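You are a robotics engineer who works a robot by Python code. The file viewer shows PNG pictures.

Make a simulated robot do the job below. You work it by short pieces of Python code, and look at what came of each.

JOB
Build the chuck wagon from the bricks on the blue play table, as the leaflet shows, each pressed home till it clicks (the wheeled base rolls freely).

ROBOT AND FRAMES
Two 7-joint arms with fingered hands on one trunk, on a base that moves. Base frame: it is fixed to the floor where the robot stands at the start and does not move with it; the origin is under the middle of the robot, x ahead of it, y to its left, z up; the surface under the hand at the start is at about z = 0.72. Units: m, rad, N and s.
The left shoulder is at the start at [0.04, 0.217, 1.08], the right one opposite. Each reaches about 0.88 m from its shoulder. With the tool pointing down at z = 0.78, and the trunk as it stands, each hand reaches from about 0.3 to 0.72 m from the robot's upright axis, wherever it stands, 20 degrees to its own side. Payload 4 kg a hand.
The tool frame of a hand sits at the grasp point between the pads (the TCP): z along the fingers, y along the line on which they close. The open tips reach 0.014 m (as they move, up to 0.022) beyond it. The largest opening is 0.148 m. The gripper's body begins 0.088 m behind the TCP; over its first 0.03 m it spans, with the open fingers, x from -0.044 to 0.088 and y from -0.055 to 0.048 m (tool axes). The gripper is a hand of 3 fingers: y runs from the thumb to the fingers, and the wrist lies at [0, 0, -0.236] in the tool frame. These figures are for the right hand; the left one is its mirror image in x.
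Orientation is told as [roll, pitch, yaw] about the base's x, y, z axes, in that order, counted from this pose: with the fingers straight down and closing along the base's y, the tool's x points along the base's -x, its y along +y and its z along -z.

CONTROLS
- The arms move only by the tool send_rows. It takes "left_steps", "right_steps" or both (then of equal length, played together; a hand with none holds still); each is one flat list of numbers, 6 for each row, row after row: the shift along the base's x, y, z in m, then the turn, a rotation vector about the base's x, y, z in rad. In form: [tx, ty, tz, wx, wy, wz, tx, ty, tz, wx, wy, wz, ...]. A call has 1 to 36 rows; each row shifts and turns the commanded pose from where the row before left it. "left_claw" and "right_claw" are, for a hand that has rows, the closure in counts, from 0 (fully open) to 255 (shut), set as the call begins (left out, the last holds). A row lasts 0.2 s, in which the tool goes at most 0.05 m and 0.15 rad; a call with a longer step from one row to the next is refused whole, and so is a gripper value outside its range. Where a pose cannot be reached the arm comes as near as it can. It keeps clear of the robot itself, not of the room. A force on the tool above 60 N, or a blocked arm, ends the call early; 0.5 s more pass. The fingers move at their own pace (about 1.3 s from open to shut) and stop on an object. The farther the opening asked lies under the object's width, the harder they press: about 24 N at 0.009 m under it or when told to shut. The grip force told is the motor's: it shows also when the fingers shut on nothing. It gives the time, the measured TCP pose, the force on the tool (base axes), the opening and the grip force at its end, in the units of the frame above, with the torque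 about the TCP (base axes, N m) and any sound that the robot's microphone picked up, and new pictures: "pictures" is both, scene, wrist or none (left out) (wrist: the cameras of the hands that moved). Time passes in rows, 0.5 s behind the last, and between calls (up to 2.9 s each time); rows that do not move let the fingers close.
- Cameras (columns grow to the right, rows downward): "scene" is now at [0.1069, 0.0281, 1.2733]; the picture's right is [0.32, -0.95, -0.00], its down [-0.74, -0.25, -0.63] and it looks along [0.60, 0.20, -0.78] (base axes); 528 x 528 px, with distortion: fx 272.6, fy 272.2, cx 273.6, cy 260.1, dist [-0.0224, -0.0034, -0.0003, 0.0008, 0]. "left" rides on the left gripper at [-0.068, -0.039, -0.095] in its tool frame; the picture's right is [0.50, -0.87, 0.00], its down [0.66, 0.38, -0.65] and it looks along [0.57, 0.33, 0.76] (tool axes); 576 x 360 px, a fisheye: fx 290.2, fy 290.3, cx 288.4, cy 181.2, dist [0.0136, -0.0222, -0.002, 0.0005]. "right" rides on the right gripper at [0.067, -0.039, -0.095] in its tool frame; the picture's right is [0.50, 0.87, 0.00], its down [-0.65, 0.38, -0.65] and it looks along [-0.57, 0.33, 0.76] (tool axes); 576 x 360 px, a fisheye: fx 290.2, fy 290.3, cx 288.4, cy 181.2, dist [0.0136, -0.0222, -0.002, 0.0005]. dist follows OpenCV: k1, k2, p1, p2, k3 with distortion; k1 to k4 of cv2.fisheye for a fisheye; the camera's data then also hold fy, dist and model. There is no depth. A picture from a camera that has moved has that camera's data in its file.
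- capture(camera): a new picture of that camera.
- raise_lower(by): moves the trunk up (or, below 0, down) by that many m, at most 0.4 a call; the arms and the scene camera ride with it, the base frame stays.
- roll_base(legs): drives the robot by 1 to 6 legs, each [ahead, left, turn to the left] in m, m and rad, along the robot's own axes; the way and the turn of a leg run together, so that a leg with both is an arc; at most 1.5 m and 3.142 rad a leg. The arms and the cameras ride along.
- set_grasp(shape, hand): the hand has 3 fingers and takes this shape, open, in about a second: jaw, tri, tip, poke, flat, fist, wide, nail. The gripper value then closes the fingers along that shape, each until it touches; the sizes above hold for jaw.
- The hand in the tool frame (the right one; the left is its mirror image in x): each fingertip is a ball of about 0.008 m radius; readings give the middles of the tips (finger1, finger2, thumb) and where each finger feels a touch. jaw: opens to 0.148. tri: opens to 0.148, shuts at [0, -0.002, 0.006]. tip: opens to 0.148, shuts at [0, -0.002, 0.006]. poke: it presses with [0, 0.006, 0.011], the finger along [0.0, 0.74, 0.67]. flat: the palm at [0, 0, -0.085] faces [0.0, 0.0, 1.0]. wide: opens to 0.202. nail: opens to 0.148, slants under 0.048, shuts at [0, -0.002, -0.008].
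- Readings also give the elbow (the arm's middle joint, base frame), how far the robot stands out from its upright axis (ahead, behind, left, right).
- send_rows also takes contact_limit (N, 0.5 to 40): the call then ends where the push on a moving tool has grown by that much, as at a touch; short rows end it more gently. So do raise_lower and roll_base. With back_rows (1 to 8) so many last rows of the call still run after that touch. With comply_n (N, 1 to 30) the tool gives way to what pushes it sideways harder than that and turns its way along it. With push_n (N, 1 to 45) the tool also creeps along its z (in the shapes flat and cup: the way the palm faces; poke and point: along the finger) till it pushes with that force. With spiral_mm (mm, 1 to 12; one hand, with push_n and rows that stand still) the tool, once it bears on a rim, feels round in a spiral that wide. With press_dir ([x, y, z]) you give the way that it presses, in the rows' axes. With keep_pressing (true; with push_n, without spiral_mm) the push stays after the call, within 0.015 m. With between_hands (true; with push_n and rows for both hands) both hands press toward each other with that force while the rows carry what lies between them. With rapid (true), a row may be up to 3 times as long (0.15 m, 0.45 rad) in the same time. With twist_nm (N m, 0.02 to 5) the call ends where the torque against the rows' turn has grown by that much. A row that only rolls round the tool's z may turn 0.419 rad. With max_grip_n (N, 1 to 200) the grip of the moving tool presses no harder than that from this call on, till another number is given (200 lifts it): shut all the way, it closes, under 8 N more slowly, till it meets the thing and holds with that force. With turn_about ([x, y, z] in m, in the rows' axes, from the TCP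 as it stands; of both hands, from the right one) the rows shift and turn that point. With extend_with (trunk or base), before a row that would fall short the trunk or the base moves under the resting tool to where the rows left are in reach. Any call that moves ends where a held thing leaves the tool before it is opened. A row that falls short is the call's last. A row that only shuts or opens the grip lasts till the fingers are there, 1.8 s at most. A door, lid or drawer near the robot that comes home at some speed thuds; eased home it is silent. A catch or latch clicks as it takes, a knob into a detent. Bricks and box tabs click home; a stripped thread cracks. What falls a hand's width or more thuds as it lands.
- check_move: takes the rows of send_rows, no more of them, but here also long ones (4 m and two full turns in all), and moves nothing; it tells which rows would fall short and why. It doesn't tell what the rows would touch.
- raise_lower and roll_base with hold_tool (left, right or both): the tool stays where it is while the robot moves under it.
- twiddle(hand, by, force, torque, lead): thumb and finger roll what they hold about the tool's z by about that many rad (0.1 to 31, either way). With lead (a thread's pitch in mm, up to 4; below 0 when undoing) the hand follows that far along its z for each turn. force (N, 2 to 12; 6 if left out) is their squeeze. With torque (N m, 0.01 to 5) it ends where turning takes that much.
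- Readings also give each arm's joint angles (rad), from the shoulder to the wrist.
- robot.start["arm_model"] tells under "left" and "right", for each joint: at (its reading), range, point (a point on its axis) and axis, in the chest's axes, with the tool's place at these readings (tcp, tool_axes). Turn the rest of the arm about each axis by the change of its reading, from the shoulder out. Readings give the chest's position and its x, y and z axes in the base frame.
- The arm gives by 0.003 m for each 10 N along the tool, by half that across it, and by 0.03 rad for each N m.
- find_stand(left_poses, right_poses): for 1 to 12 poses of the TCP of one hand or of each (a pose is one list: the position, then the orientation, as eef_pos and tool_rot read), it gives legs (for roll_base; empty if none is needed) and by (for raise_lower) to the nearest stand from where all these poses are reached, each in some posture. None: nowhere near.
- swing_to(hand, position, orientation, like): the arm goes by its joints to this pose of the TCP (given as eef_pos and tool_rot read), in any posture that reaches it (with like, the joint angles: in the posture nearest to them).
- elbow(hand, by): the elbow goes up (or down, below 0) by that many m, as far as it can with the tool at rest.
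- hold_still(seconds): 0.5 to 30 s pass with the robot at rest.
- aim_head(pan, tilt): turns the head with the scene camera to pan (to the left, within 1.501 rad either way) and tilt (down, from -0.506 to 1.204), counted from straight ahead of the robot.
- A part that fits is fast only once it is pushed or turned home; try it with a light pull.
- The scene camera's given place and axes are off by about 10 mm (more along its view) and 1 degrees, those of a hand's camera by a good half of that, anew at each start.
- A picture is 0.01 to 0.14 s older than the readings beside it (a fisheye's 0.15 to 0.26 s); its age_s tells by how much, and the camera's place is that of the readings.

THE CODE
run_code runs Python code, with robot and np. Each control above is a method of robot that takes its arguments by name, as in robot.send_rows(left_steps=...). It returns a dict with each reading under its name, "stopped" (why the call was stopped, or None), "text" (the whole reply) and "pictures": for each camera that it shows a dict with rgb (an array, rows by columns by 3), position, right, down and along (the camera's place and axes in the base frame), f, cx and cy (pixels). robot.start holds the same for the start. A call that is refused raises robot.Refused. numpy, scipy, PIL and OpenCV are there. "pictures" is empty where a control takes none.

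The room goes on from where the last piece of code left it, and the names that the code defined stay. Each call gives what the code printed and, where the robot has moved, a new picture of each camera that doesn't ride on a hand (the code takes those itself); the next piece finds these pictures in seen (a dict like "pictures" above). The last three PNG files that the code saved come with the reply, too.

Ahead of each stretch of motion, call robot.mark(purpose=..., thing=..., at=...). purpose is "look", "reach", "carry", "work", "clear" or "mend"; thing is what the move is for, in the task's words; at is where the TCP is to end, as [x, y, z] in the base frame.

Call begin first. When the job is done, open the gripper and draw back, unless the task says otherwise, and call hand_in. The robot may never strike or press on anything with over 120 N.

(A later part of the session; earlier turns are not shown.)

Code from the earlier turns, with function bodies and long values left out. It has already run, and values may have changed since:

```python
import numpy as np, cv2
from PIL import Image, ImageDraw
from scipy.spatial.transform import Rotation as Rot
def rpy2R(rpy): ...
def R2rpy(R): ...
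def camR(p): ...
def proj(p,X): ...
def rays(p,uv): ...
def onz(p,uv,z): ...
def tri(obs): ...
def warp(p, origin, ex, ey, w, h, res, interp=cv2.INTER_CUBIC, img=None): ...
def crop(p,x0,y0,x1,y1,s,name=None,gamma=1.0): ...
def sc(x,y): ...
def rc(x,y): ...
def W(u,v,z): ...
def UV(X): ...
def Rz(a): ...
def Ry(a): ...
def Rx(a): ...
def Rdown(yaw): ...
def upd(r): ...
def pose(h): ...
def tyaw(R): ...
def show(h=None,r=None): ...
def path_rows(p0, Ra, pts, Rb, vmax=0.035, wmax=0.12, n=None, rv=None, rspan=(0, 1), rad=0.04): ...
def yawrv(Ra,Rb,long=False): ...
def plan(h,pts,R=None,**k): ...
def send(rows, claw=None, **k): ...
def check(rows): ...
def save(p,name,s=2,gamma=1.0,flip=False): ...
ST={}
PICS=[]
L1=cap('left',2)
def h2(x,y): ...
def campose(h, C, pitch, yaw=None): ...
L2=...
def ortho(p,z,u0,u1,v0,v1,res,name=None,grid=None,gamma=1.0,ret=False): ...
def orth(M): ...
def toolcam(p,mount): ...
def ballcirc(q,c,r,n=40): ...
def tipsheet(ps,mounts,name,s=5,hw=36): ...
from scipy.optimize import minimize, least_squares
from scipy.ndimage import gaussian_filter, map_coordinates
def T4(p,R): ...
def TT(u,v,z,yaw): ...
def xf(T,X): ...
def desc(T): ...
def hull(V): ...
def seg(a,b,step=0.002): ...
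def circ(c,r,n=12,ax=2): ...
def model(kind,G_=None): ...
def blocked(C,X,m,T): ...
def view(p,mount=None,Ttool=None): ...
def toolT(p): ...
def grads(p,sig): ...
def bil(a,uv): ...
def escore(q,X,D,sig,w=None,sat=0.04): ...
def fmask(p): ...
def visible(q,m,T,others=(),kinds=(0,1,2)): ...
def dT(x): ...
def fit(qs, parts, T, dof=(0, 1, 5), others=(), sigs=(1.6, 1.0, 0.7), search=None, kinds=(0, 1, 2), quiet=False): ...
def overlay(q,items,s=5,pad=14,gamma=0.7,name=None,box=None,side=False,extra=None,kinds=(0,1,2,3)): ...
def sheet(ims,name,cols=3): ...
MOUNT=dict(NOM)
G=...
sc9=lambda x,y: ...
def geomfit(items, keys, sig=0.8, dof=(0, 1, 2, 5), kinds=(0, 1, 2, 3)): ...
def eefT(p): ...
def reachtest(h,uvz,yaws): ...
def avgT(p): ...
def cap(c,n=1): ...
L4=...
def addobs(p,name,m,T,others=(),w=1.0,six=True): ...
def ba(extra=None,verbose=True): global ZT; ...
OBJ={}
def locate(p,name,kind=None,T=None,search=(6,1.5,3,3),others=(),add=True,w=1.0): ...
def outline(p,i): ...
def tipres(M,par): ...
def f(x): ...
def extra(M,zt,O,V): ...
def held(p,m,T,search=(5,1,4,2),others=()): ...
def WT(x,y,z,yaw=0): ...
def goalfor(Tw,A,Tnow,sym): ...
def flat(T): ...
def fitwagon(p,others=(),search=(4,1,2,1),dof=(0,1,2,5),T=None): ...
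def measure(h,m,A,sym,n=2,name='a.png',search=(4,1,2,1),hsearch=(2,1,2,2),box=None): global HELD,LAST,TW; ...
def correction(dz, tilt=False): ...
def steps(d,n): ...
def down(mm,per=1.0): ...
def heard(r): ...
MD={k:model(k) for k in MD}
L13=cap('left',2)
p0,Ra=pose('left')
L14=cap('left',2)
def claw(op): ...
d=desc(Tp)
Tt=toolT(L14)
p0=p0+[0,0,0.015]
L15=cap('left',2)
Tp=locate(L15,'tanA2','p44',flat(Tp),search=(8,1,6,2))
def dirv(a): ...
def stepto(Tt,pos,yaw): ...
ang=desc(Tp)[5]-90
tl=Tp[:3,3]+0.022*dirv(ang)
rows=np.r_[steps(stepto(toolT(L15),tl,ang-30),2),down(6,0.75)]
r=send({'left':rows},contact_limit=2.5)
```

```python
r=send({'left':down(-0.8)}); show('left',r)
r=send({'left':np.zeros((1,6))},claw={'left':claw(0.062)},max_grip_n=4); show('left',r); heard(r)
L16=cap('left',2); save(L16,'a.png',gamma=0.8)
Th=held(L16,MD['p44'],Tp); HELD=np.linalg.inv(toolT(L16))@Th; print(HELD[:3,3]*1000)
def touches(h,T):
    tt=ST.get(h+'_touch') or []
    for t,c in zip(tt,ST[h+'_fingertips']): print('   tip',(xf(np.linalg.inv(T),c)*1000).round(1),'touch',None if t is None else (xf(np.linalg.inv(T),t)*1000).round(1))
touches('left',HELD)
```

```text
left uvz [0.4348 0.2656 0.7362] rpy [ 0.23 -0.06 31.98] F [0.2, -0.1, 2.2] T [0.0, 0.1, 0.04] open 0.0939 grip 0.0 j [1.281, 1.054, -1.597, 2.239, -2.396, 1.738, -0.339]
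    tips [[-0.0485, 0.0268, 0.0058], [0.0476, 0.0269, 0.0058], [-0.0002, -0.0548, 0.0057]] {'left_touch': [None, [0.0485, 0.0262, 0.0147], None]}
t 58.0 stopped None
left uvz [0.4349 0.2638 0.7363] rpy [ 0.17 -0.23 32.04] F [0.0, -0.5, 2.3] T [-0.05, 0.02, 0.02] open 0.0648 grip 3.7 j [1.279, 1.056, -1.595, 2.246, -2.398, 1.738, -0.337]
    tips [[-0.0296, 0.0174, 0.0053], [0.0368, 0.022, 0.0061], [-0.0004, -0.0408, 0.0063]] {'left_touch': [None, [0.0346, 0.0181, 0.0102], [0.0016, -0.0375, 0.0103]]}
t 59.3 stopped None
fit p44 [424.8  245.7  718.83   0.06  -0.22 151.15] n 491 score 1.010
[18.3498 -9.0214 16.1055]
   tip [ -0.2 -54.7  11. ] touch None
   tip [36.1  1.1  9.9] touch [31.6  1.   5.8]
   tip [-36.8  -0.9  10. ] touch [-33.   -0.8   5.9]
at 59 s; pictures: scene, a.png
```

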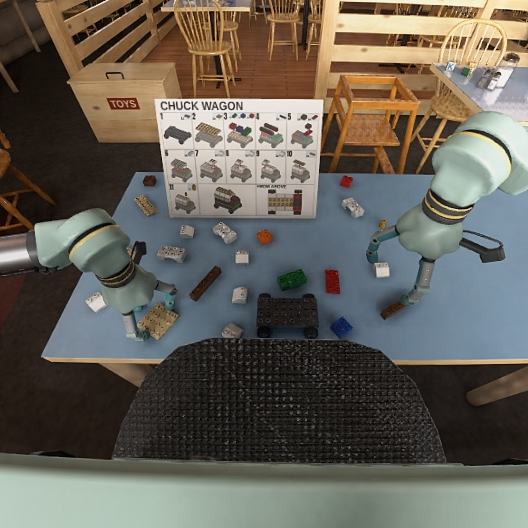

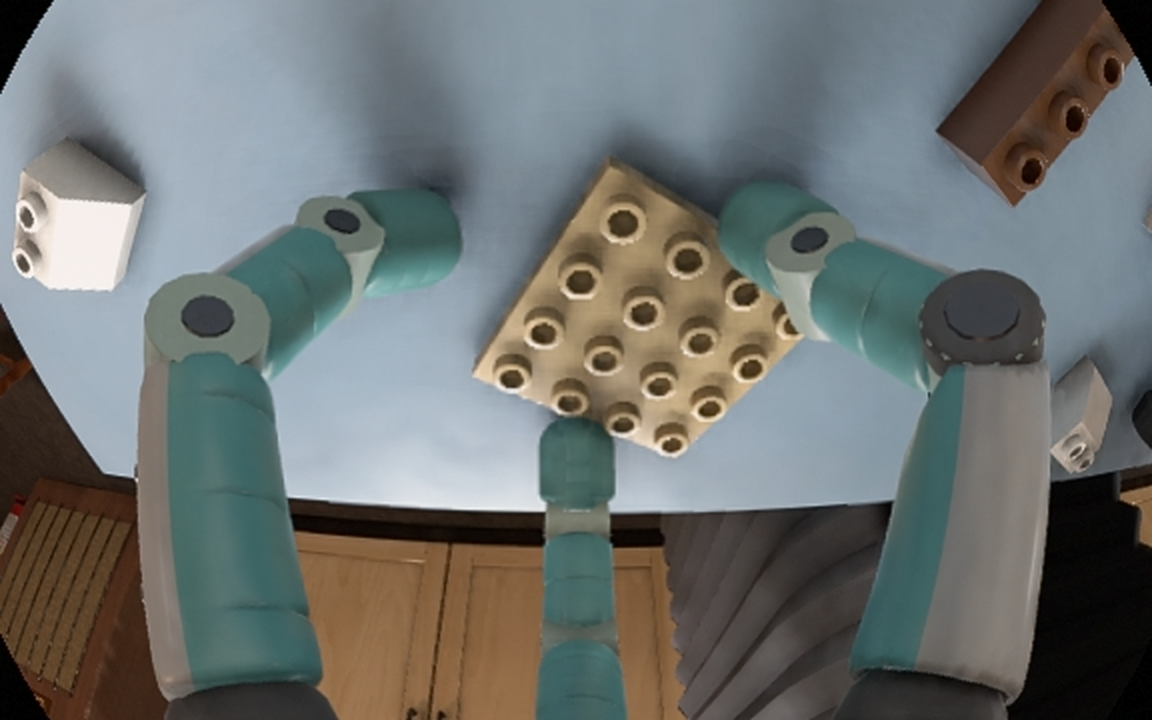

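```python
robot.mark(purpose='carry',thing='first tan 4x4 plate',at=W(0.44,0.02,0.766).tolist())
r=send({'left':np.array([[0,0,z,0,0,0] for z in (0.001,0.002,0.004)])}); show('left',r); heard(r)
L17=cap('left',2); save(L17,'a.png',gamma=0.8)
Th=held(L17,MD['p44'],toolT(L17)@HELD); H2=np.linalg.inv(toolT(L17))@Th; print(H2[:3,3]*1000); touches('left',H2)
```

```text
left uvz [0.434  0.2638 0.742 ] rpy [ 0.17 -0.23 32.04] F [0.8, -0.7, 0.4] T [-0.03, -0.01, -0.02] open 0.0582 grip 1.0 j [1.293, 1.059, -1.592, 2.253, -2.391, 1.752, -0.34]
    tips [[-0.03, 0.0164, 0.0062], [0.0336, 0.0201, 0.0061], [0.0004, -0.0371, 0.0063]] {'left_touch': [None, [0.0353, 0.0168, 0.0147], [0.0036, -0.0383, 0.0127]]}
t 60.6 stopped None
fit p44 [425.17 246.32 721.25   3.04  -0.44 150.96] n 466 score 0.963
[16.9225 -9.5238 20.3806]
   tip [  0.1 -52.7  17.3] touch None
   tip [34.1  1.1 14. ] touch [32.   3.6  5.2]
   tip [-32.   -0.3  14.4] touch [-31.6   2.7   7.8]
at 61 s; pictures: scene, a.png
```

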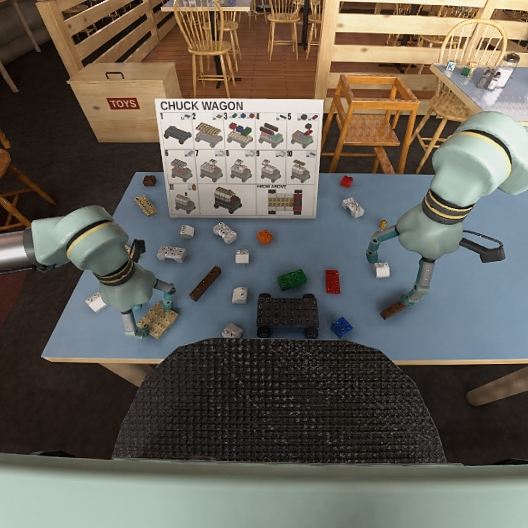

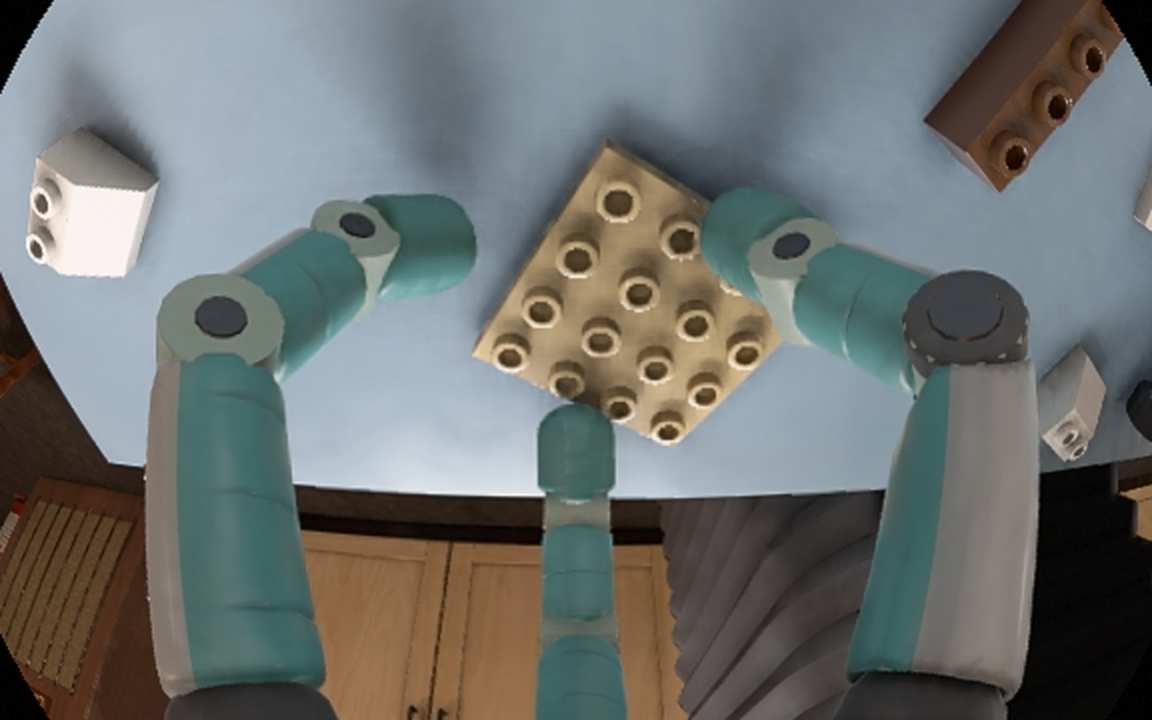

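```python
robot.mark(purpose='mend',thing='first tan 4x4 plate',at=W(0.434,0.264,0.75).tolist())
r=send({'left':down(2.4,1.2)}); show('left',r)
r=send({'left':np.zeros((1,6))},claw={'left':claw(0.055)},max_grip_n=3); show('left',r); heard(r)
L18=cap('left',2); Th=held(L18,MD['p44'],Tp); H2=np.linalg.inv(toolT(L18))@Th; print(H2[:3,3]*1000); touches('left',H2)
r=send({'left':np.array([[0,0,z,0,0,0] for z in (0.001,0.002,0.004)])}); show('left',r); heard(r)
L19=cap('left',2); save(L19,'a.png',gamma=0.8)
Th=held(L19,MD['p44'],toolT(L19)@H2); H2=np.linalg.inv(toolT(L19))@Th; print(H2[:3,3]*1000); touches('left',H2)
```

```text
STOPPED stopped in row 2 (left hand): the held thing left the tool; the commanded pose is now the measured one
left uvz [0.434  0.2641 0.7415] rpy [ 0.17 -0.17 32.04] F [-0.1, 0.5, 0.1] T [0.02, -0.01, 0.02] open 0.0619 grip 0.0 j [1.293, 1.059, -1.592, 2.253, -2.391, 1.751, -0.34]
    tips [[-0.0336, 0.0196, 0.0065], [0.0334, 0.0195, 0.0066], [0.0002, -0.0392, 0.0062]] {}
t 61.5 stopped stopped in row 2 (left hand): the held thing left the tool; the commanded pose is now the measured one
left uvz [0.434  0.264  0.7419] rpy [ 0.17 -0.17 32.04] F [0.0, 0.0, 0.7] T [-0.06, -0.02, 0.03] open 0.052 grip 1.1 j [1.293, 1.059, -1.592, 2.253, -2.391, 1.752, -0.34]
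    tips [[-0.0279, 0.0167, 0.0047], [0.0283, 0.0166, 0.0047], [0.0001, -0.0342, 0.0064]] {'left_touch': [None, [0.0249, 0.0152, 0.0115], [0.001, -0.0317, 0.0109]]}
t 62.5 stopped None
fit p44 [425.94 247.25 719.59  -0.03  -0.24 151.94] n 447 score 0.981
[15.8221 -9.3548 21.9702]
   tip [  0.8 -50.8  17.5] touch None
   tip [28.8 -2.1 17.2] touch [25.8 -4.3 10.4]
   tip [-29.3  -1.2  15.7] touch [-26.7  -1.7  11.2]
STOPPED stopped in row 3 (left hand): the held thing left the tool; the commanded pose is now the measured one
left uvz [0.4354 0.2644 0.7453] rpy [ 0.   -0.23 32.15] F [-0.6, 0.6, -0.5] T [-0.01, 0.03, 0.0] open 0.0552 grip 0.1 j [1.3, 1.059, -1.588, 2.257, -2.386, 1.759, -0.342]
    tips [[-0.031, 0.0183, 0.0062], [0.0305, 0.018, 0.006], [0.0002, -0.0354, 0.0054]] {}
t 63.7 stopped stopped in row 3 (left hand): the held thing left the tool; the commanded pose is now the measured one
   >> stopped in row 3 (left hand): the held thing left the tool; the commanded pose is now the measured one
fit p44 [427.28 249.42 717.38   0.02  -0.13 151.48] n 468 score 0.971
[14.7135 -8.1275 27.393 ]
   tip [  0.7 -52.7  21.4] touch None
   tip [30.6  1.  21.3] touch [25.4 -2.5 15.8]
   tip [-30.8   0.8  22.1] touch [-27.2  -0.3  16.6]
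at 64 s; pictures: scene, a.png
```

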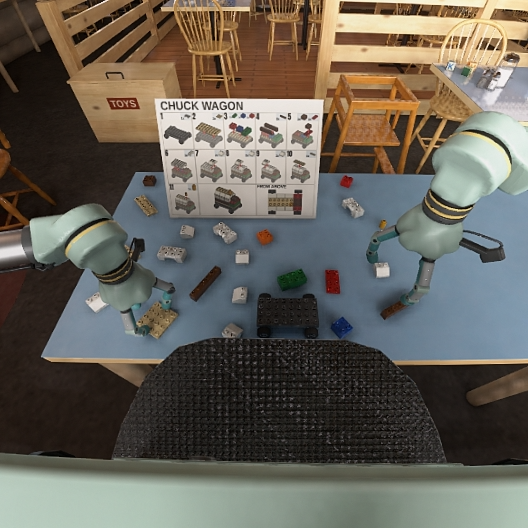

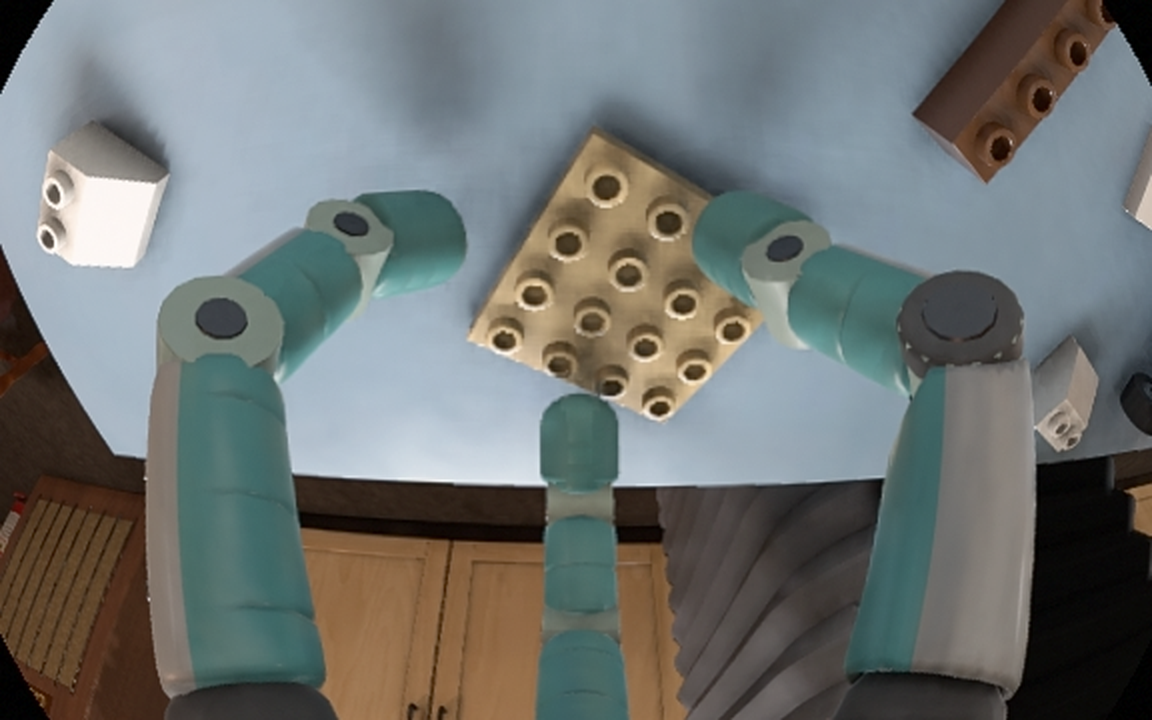

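```python
def upd(r):
    if 't' in r:
        for k in ('left_touch','right_touch'): ST.pop(k,None)
    for k,v in r.items():
        if k not in('pictures',): ST[k]=v
    return r
class Halt(Exception): pass
def go(rows,**k):
    r=send(rows,**k)
    if r['stopped']: show(list(rows)[0],r); raise Halt(r['stopped'])
    return r
robot.mark(purpose='mend',thing='first tan 4x4 plate',at=W(0.435,0.264,0.757).tolist())
r=go({'left':down(-12,6)})
r=upd(robot.set_grasp(shape='nail',hand='left')); show('left',r); heard(r)
r=go({'left':np.zeros((1,6))},claw={'left':claw(0.066)}); show('left',r)
N1=cap('left',2)
r=go({'left':np.zeros((1,6))},claw={'left':claw(0.036)}); show('left',r)
N2=cap('left',2)
sheet([crop(p,100,40,480,300,3,gamma=0.8) for p in (N1,N2)],'a.png',cols=1)
```

```text
left uvz [0.4359 0.2651 0.7579] rpy [ 0.17 -0.17 32.04] F [-0.3, -0.3, 0.7] T [0.01, 0.01, -0.01] open 0.139 grip 0.1 j [1.328, 1.065, -1.578, 2.265, -2.365, 1.785, -0.354]
    tips [[-0.0691, 0.0396, 0.0068], [0.0695, 0.0403, 0.0069], [-0.001, -0.0788, 0.0069]] {}
t 65.6 stopped None
left uvz [0.4359 0.2651 0.7579] rpy [ 0.17 -0.17 32.04] F [0.1, 0.5, 0.2] T [0.01, 0.01, 0.01] open 0.0659 grip 0.0 j [1.328, 1.065, -1.578, 2.265, -2.365, 1.785, -0.354]
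    tips [[-0.0354, 0.0197, 0.0026], [0.0352, 0.02, 0.0018], [-0.0003, -0.0405, 0.0033]] {}
t 67.8 stopped None
left uvz [0.4359 0.2651 0.7579] rpy [ 0.17 -0.17 32.04] F [0.1, -0.8, -0.1] T [-0.03, -0.05, 0.03] open 0.0369 grip 0.1 j [1.328, 1.065, -1.578, 2.265, -2.365, 1.785, -0.354]
    tips [[-0.0221, 0.0135, -0.0079], [0.0233, 0.013, -0.008], [0.0001, -0.0258, -0.0078]] {}
t 69.2 stopped None
at 69 s; pictures: scene, a.png
```

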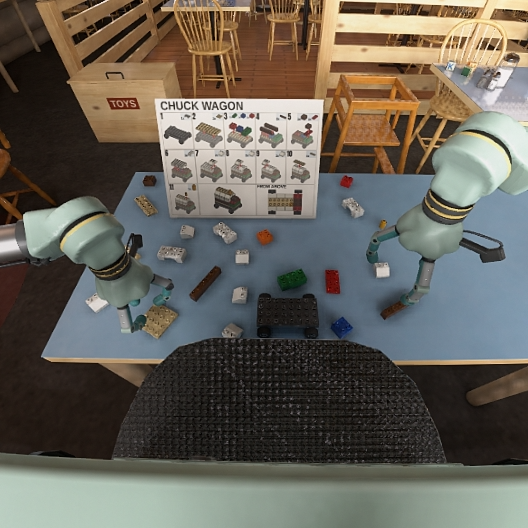

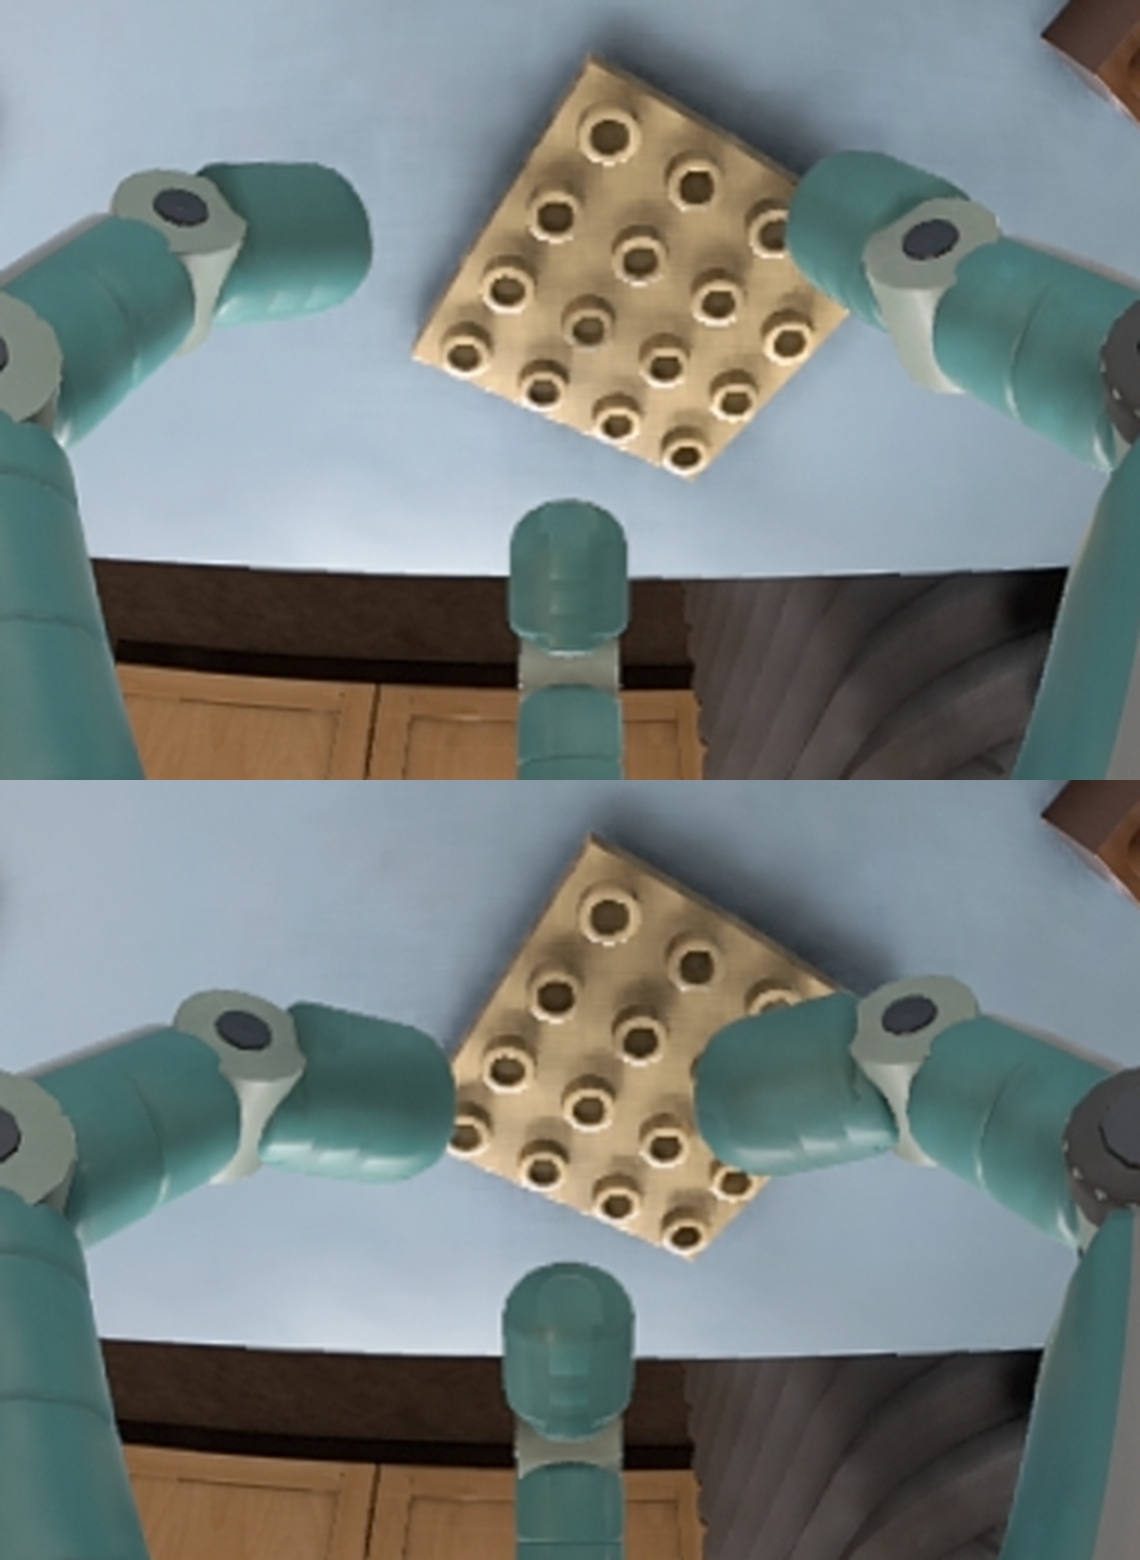

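```python
def outline2(p,i,span=115):
    h=p['cam']; q=toolcam(p,MOUNT[h]); c=np.array(p['st'][h+'_fingertips'][i]); rad=np.r_[c[:2]/np.linalg.norm(c[:2]),0]
    r=np.linalg.norm(c[:2]); s=np.radians(np.interp(r,[.04,.082],[30,0])+(0.006-c[2])/0.014*35)
    ax=-rad*np.sin(s)+np.array([0,0,np.cos(s)]); c2=c+rad*0.002-[0,0,0.001]
    uv=proj(q,c2)[0]; back=proj(q,c2-ax*0.015)[0]; a0=np.arctan2(*(uv-back)[::-1])
    rp=290*0.0105/np.linalg.norm(c2-q['position']); out=[]
    hsv=cv2.cvtColor(p['rgb'],cv2.COLOR_RGB2HSV); a=gaussian_filter(p['rgb'].astype(float),(0.5,0.5,0)); teal=((a[...,1]-a[...,0])/(a.sum(2)+20))[...,None]
    for an in a0+np.radians(np.arange(-span,span+1,10)):
        d=np.array([np.cos(an),np.sin(an)]); rs=np.arange(rp*0.6,rp*1.45,0.1); pts=uv+np.outer(rs,d)
        gx,gy=grads(p,0.8); g=np.linalg.norm(bil(gx,pts)*d[0]+bil(gy,pts)*d[1],axis=1); k=np.argmax(g)
        if g[k]>0.03 and 0<k<len(rs)-1 and bil(teal,pts[k:k+1]-3*d)[0,0]>0.06>bil(teal,pts[k:k+1]+3*d)[0,0]: out.append(pts[k])
    return c,s,np.array(out)
SH=[(p,i)+outline2(p,i) for p in [L1,L2,L15,L16,N1,N2,L4] for i in range(3)]
SH=[s for s in SH if len(s[4])>8]; print([(s[0]['id'],s[1],len(s[4])) for s in SH])
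ids=sorted({s[0]['id'] for s in SH})
def tipframe(c,s,x):
    rad=np.r_[c[:2]/np.linalg.norm(c[:2]),0]; ax=-rad*np.sin(s)+np.array([0,0,np.cos(s)]); dors=rad*np.cos(s)+np.array([0,0,np.sin(s)])
    return c+ax*x[0]*1e-3+dors*x[1]*1e-3,ax,dors
def sres(x):
    r=[]; Rc,Le,n=x[2:5]; k=5+len(ids)
    for j,(p,i,c,s0,uv) in enumerate(SH):
        s=np.radians(x[5+ids.index(p['id'])]); q=toolcam(p,MOUNT['left']); e=x[k+3*j:k+3*j+3]
        o,ax,_=tipframe(c,s,x); o=o+e*1e-3; d=rays(q,uv); L=np.linalg.norm(o-q['position'])
        X=(q['position']+d[:,None]*(L+np.linspace(-0.025,0.015,81))[None,:,None]-o)*1e3
        t=X@ax; rr=np.linalg.norm(X-t[...,None]*ax,axis=2); f=((rr/Rc)**n+(np.maximum(t+Le,0)/Le)**n)**(1/n)
        f=np.where(t<-22,9,f); r.append((f.min(1)-1)*Rc/0.25); r.append(e/0.5)
    return np.concatenate(r)
x0=np.r_[9,1,9.8,8,2.3,[np.degrees([s[3] for s in SH if s[0]['id']==i][0]) for i in ids],np.zeros(3*len(SH))]
s=least_squares(sres,x0,loss='soft_l1',max_nfev=40); XS=s.x; print(s.x[:5].round(2),np.median(np.abs(s.fun))*0.25)
for k,i in enumerate(ids): print(i,PICS[i]['st']['left_shape'],PICS[i]['st']['left_opening'],s.x[5+k].round(1))
def drawtip(p,im,x0,y0,sc):
    q=toolcam(p,MOUNT['left']); d=ImageDraw.Draw(im); Rc,Le,n=XS[2:5]
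    for pp,i,c,s0,uv in SH:
        if pp is p:
            o,ax,do=tipframe(c,np.radians(XS[5+ids.index(p['id'])]),XS); la=np.cross(ax,do)
            pts=[o+1e-3*(ax*(Le*np.cos(a)**(2/n)-Le-b)+Rc*np.sin(a)**(2/n)*(do*np.cos(f)+la*np.sin(f))) for a,b in [(a,0) for a in np.linspace(0,1.5707,14)]+[(1.5707,8)] for f in np.linspace(0,6.28,30)]
            hv=cv2.convexHull(((proj(q,pts)-[x0,y0]+.5)*sc).astype(np.float32))[:,0]; d.line([tuple(v) for v in hv]+[tuple(hv[0])],fill='red')
    return im
sheet([drawtip(p,crop(p,120,60,460,270,3,gamma=0.8),120,60,3) for p in (L16,N2)],'a.png',cols=1)
```

```text
[(5, 0, 24), (5, 1, 19), (5, 2, 24), (7, 0, 24), (7, 1, 24), (7, 2, 23), (31, 0, 24), (31, 1, 24), (31, 2, 22), (32, 0, 17), (32, 1, 21), (36, 0, 19), (36, 1, 24), (36, 2, 16), (37, 0, 13), (37, 1, 24), (37, 2, 17), (20, 0, 24), (20, 1, 24), (20, 2, 19)]
[    2.35     1.74    16.57 34176.64    13.46] 0.000815881495825625
5 jaw 0.148 -1.7
7 jaw 0.1009 17.0
20 jaw 0.0947 17.4
31 jaw 0.0922 16.0
32 jaw 0.0648 46.2
36 nail 0.0659 36.1
37 nail 0.0369 68.2
at 69 s; pictures: a.png
```

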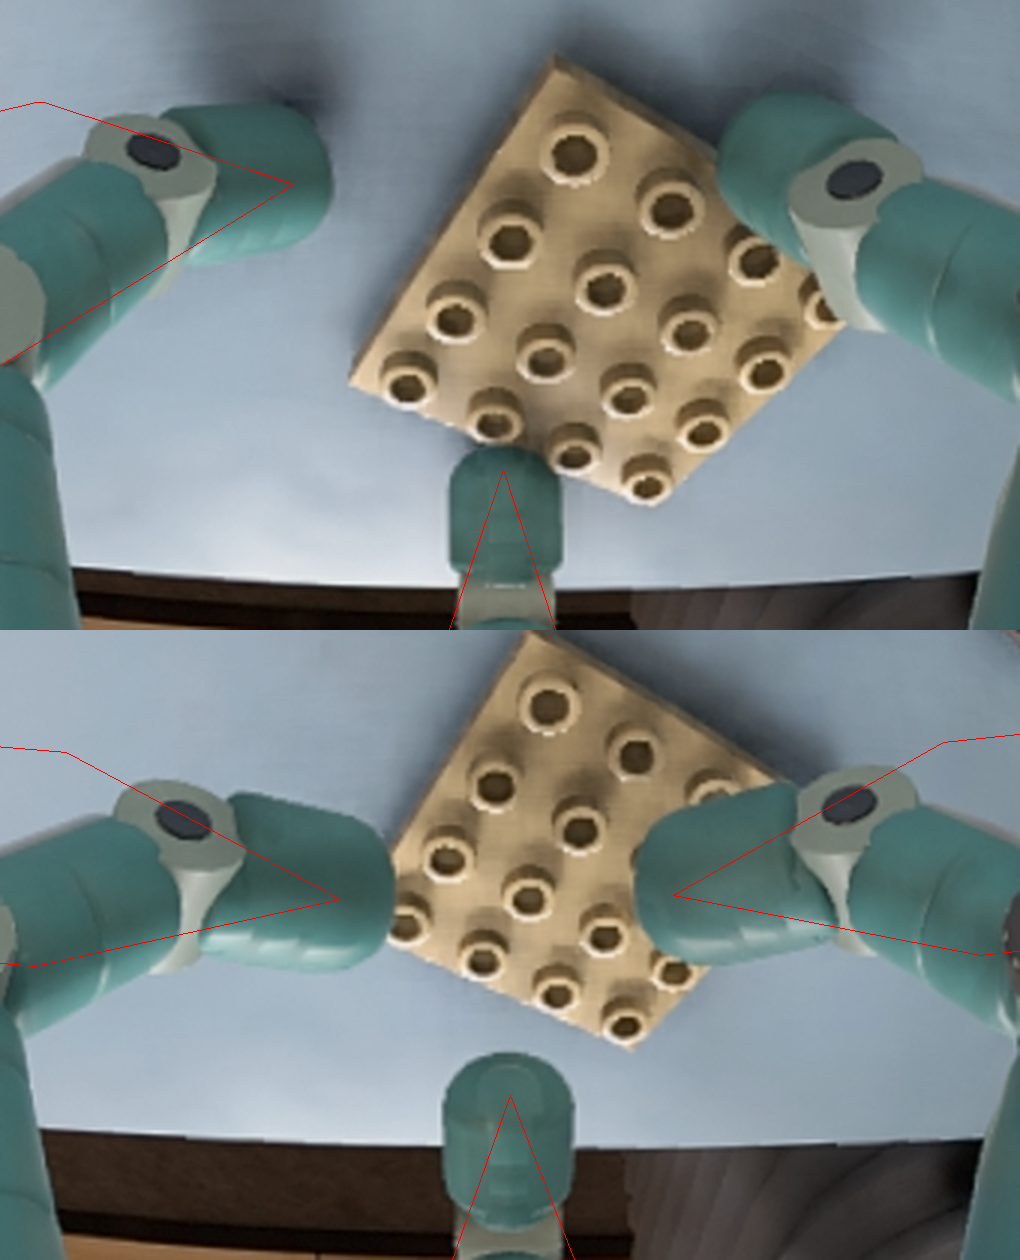

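```python
def sdf(X,a,b,rc):   # X: (axial, dorsal, lateral) mm from the apex
    t,y,z=X[...,0],X[...,1],X[...,2]; A=max(a-rc,0.05); B=max(b-rc,0.05)
    k0=np.hypot(y/A,z/B)+1e-9; k1=np.hypot(y/A**2,z/B**2)+1e-9; de=k0*(k0-1)/k1
    return np.hypot(np.maximum(de,0),np.maximum(t+rc,0))-rc
def sres(x):
    r=[]; k=5+len(ids)
    for j,(p,i,c,s0,uv) in enumerate(SH):
        s=np.radians(x[5+ids.index(p['id'])]); q=toolcam(p,MOUNT['left']); e=x[k+3*j:k+3*j+3]
        o,ax,do=tipframe(c,s,x); o=o+e*1e-3; d=rays(q,uv); L=np.linalg.norm(o-q['position'])
        X=(q['position']+d[:,None]*(L+np.linspace(-0.025,0.015,81))[None,:,None]-o)*1e3@np.array([ax,do,np.cross(ax,do)]).T
        f=np.where(X[...,0]<-20,9,sdf(X,*x[2:5])); r.append(f.min(1)/0.25); r.append(e/0.5)
    return np.concatenate(r)
x0=np.r_[8,2,9.8,9.8,7,[np.degrees([s[3] for s in SH if s[0]['id']==i][0]) for i in ids],np.zeros(3*len(SH))]
lo=np.full(len(x0),-np.inf); hi=-lo; lo[2:5]=[8,8,3]; hi[2:5]=[12,12,9.4]
s=least_squares(sres,x0,loss='soft_l1',max_nfev=40,bounds=(lo,hi)); XS=s.x; print(s.x[:5].round(2),np.median(np.abs(s.fun))*0.25)
for k,i in enumerate(ids): print(i,PICS[i]['st']['left_shape'],PICS[i]['st']['left_opening'],s.x[5+k].round(1))
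def tippts(c,s):
    a,b,rc=XS[2:5]; o,ax,do=tipframe(np.array(c),s,XS); la=np.cross(ax,do)
    al,f=np.meshgrid(np.linspace(0,np.pi/2,40),np.linspace(0,2*np.pi,90)); al=al.ravel()[:,None]; f=f.ravel()[:,None]
    X=ax*(rc*np.cos(al)-rc)+do*np.cos(f)*(a-rc+rc*np.sin(al))+la*np.sin(f)*(b-rc+rc*np.sin(al))
    X=np.vstack([X]+[X[39::40]-ax*k for k in np.arange(0.5,10,0.5)])
    return o+X*1e-3
def drawtip(p,im,x0,y0,sc):
    q=toolcam(p,MOUNT['left']); d=ImageDraw.Draw(im)
    for c in p['st']['left_fingertips']:
        pts=tippts(c,np.radians(XS[5+ids.index(p['id'])]))
        hv=cv2.convexHull(((proj(q,pts)-[x0,y0]+.5)*sc).astype(np.float32))[:,0]; d.line([tuple(v) for v in hv]+[tuple(hv[0])],fill='red')
    return im
sheet([drawtip(p,crop(p,120,70,460,260,3,gamma=0.8),120,70,3) for p in (L16,N2)],'a.png',cols=1)
for sl in [0,15,30,45,60,70]:
    X=(tippts([0,-0.04,0],np.radians(sl))-[0,-0.04,0])*1e3; low=X[X[:,2].argmax()]; o=[]
    for phi in (0,30):
        n=np.array([np.sin(np.radians(phi)),np.cos(np.radians(phi)),0])
        w=lambda hgt:(X[X[:,2]>low[2]-hgt]@n).max()
        o.append((phi,round(w(5.3),1),round(np.degrees(np.arctan((w(5.9)-w(4.7))/1.2))),round(w(30),1)))
    print('slant',sl,'lowest',low.round(1),o)
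```

```text
[ 7.71  1.94 10.33 10.29  9.4 ] 0.13594010447315874
5 jaw 0.148 -9.1
7 jaw 0.1009 19.2
20 jaw 0.0947 17.8
31 jaw 0.0922 21.9
32 jaw 0.0648 44.3
36 nail 0.0659 38.0
37 nail 0.0369 72.2
slant 0 lowest [ 0.  -2.9  7.7] [(0, np.float64(7.3), 23, np.float64(8.4)), (30, np.float64(7.6), 23, np.float64(8.6))]
slant 15 lowest [ 0.  -3.   8.5] [(0, np.float64(6.6), 25, np.float64(8.0)), (30, np.float64(7.1), 29, np.float64(8.3))]
slant 30 lowest [ 0.  -3.3  9.4] [(0, np.float64(6.2), 29, np.float64(7.7)), (30, np.float64(6.6), 31, np.float64(8.0))]
slant 45 lowest [ 0.  -3.  10.2] [(0, np.float64(5.7), 36, np.float64(7.5)), (30, np.float64(6.3), 34, np.float64(7.9))]
slant 60 lowest [ 0.  -2.9 11. ] [(0, np.float64(5.6), 30, np.float64(7.4)), (30, np.float64(6.4), 31, np.float64(7.9))]
slant 70 lowest [ 0.  -2.4 11.5] [(0, np.float64(5.9), 28, np.float64(7.5)), (30, np.float64(6.5), 27, np.float64(8.0))]
at 69 s; pictures: a.png
```

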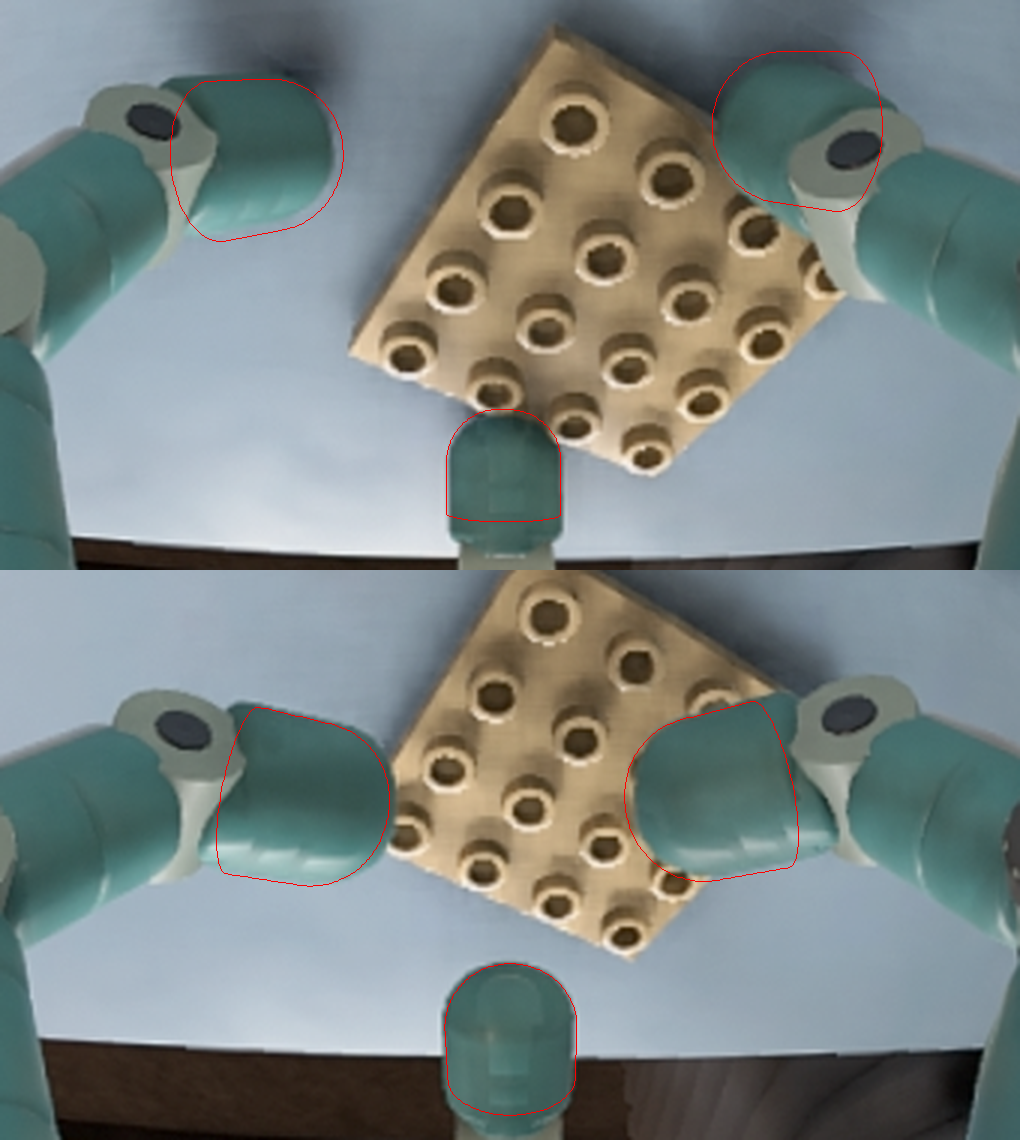

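```python
p0,Ra=pose('left'); tl=p0+0.045*dirv(62); tl[2]=0.733
robot.mark(purpose='mend',thing='first tan 4x4 plate',at=[tl[0],tl[1],0.724])
r=go({'left':path_rows(p0,Ra,[np.r_[tl[:2],0.75],tl],Ra,vmax=0.02,rad=0.015)})
r=send({'left':down(14,1.0)},contact_limit=5); show('left',r)
N3=cap('left',2); print(desc(toolT(N3)))
for c,t in zip(ST['left_fingertips'],ST.get('left_touch',[])):
    if t: 
        c=np.array(c); t=np.array(t); rad=c[:2]/np.linalg.norm(c[:2]); print('inward',-(t-c)[:2]@rad*1e3,'side',np.cross(rad,(t-c)[:2])*1e3,'down',(t-c)[2]*1e3)
crop(N3,100,40,480,300,3,'a.png',gamma=0.8)
```

```text
left uvz [0.4565 0.3051 0.7197] rpy [ 0.23 -0.34 32.1 ] F [0.1, 0.8, 2.2] T [0.01, 0.01, -0.02] open 0.0366 grip 0.1 j [1.255, 1.114, -1.595, 2.117, -2.361, 1.658, -0.476]
    tips [[-0.0221, 0.0135, -0.0079], [0.0233, 0.013, -0.008], [0.0002, -0.0264, -0.009]] {'left_touch': [[-0.019, 0.011, 0.0005], [0.0197, 0.0088, 0.0002], None]}
t 74.0 stopped None
[ 457.05  303.7   719.21  179.81    0.29 -147.9 ]
inward 3.948704058320431 side 0.5174323722031456 down 8.4
inward 5.19015835524756 side -1.9137022358386775 down 8.200000000000001
at 74 s; pictures: scene, a.png
```

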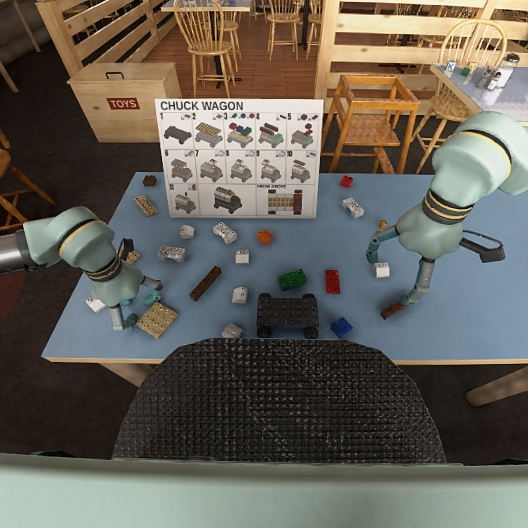

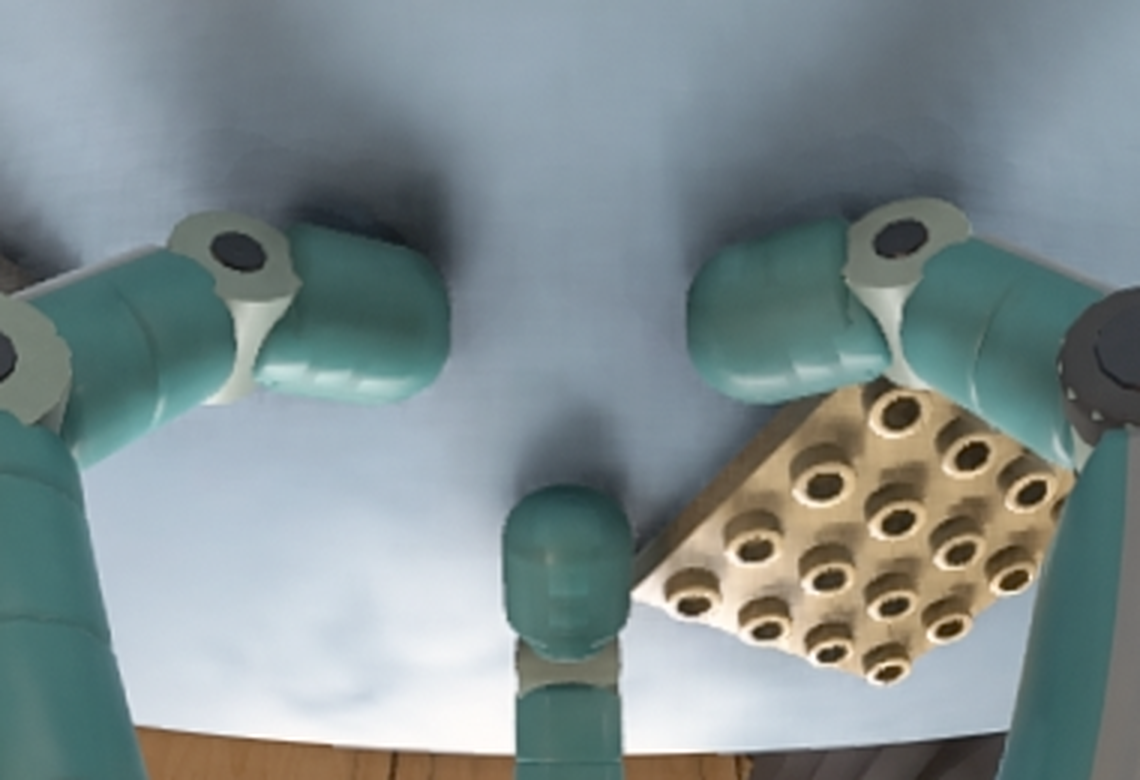

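```python
G['hp']=0.0057; G['hs']=0.0044
MD={k:model(k) for k in MD}; ASM=[(MD['base'],np.eye(4))]
for n in OBJ: OBJ[n]=(MD[OBJ[n][0]['kind']],OBJ[n][1])
Tp=locate(N2,'tanA3','p44',TT(.4273,.2494,ZT,151.5)); locate(N3,'tanA3',w=0.7)
d=desc(Tp); cd=d[5]+45; tl=Tp[:3,3]+0.0042*dirv(cd); tl[2]=0.760
robot.mark(purpose='mend',thing='first tan 4x4 plate',at=[tl[0],tl[1],0.743])
p0,Ra=pose('left')
r=go({'left':path_rows(p0,Ra,[p0+[0,0,0.035],tl],Rdown(cd-150),vmax=0.025,rad=0.02,rspan=(0.3,1))})
r=upd(robot.set_grasp(shape='jaw',hand='left'))
r=go({'left':down(8,4)},claw={'left':claw(0.063)}); show('left',r)
L20=cap('left',3); Tp=locate(L20,'tanA3'); H=np.linalg.inv(toolT(L20))@Tp; print(H[:3,3]*1000); touches('left',H)
print(xf(np.linalg.inv(H),ST['left_fingertips'])*1000)
crop(L20,100,20,480,280,3,'a.png',gamma=0.8)
```

```text
37 tanA3 [427.77 249.07 720.83   0.     0.   151.41] (np.float64(0.96), 416)
38 tanA3 [427.65 249.08 719.29   0.     0.   151.55] (np.float64(1.15), 410)
left uvz [0.4241 0.2482 0.7507] rpy [-0.29  0.06 46.53] F [0.8, -0.4, -1.1] T [-0.03, 0.01, 0.02] open 0.0937 grip 0.0 j [1.26, 1.031, -1.529, 2.309, -2.419, 1.822, -0.049]
    tips [[-0.0427, 0.0247, 0.0056], [0.0417, 0.0253, 0.0051], [0.0006, -0.0569, 0.0054]] {}
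t 77.9 stopped None
39 tanA3 [426.88 249.24 719.69   0.     0.   151.42] (np.float64(1.02), 546)
[-3.5774 -0.4506 31.1463]
[[ 14.3529 -44.3478  25.3576]
 [ 36.637   37.0584  25.9991]
 [-53.3679  18.4769  26.0255]]
at 78 s; pictures: scene, a.png
```

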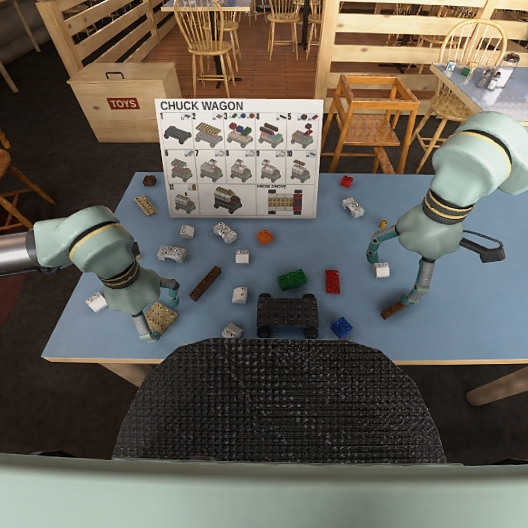

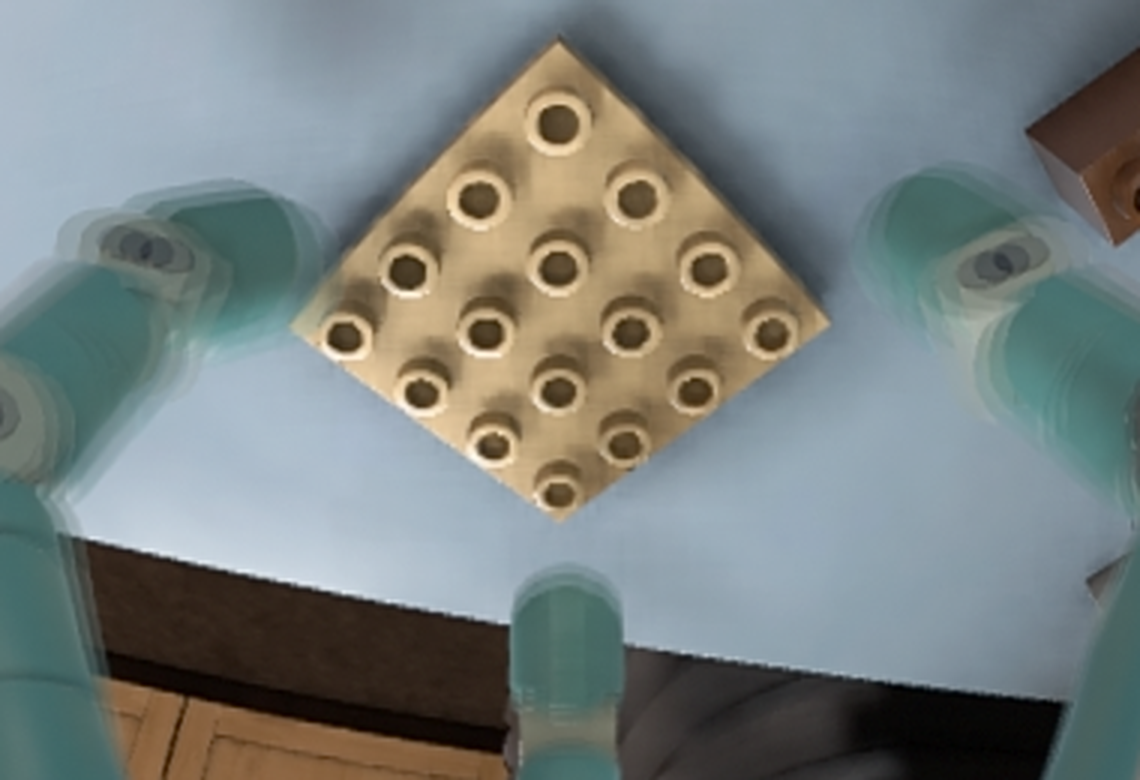

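```python
print('tcp in plate',np.linalg.inv(H)[:3,3]*1000)
tl=xf(Tp,[0.003,0.003,0.0101+0.0131]); cd=desc(Tp)[5]+45
st=stepto(toolT(L20),tl,cd-150); print(st)
r=go({'left':steps(st,3)}); show('left',r)
r=go({'left':np.zeros((1,6))},claw={'left':claw(0.042)},max_grip_n=4); show('left',r)
L21=cap('left',2); Th=held(L21,MD['p44'],Tp); HELD=np.linalg.inv(toolT(L21))@Th; print(HELD[:3,3]*1000); touches('left',HELD)
crop(L21,140,40,440,260,3,'a.png',gamma=0.8)
```

```text
tcp in plate [ 1.4869  3.2511 31.1498]
[-0.0014  0.0006 -0.0079  0.0038  0.0034 -0.0018]
left uvz [0.4217 0.248  0.7442] rpy [ 0.17 -0.17 46.13] F [-0.8, -0.2, 1.0] T [-0.01, 0.03, -0.03] open 0.0631 grip 0.1 j [1.246, 1.028, -1.541, 2.307, -2.438, 1.815, -0.049]
    tips [[-0.0346, 0.0203, 0.0057], [0.0343, 0.0206, 0.0066], [-0.0005, -0.0399, 0.0058]] {}
t 79.9 stopped None
left uvz [0.4227 0.2473 0.7442] rpy [ 0.17 -0.06 46.25] F [-1.3, 0.1, 2.5] T [0.01, 0.08, -0.01] open 0.0475 grip 4.2 j [1.246, 1.03, -1.538, 2.307, -2.433, 1.815, -0.049]
    tips [[-0.0293, 0.0166, 0.0058], [0.0288, 0.0172, 0.0058], [0.0006, -0.0291, 0.0061]] {'left_touch': [[-0.03, 0.0139, 0.0151], [0.0278, 0.0164, 0.0137], [-0.003, -0.0321, 0.014]]}
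t 81.0 stopped None
fit p44 [427.03 248.25 719.56   0.05  -0.64 151.32] n 416 score 0.986
[-4.5404 -2.2751 24.667 ]
   tip [ 12.  -28.8  18.8] touch [  9.1 -28.8   9.6]
   tip [27.6 27.2 18.5] touch [26.5 26.4 10.6]
   tip [-24.4  12.   18.8] touch [-28.3   9.3  10.9]
at 81 s; pictures: scene, a.png
```

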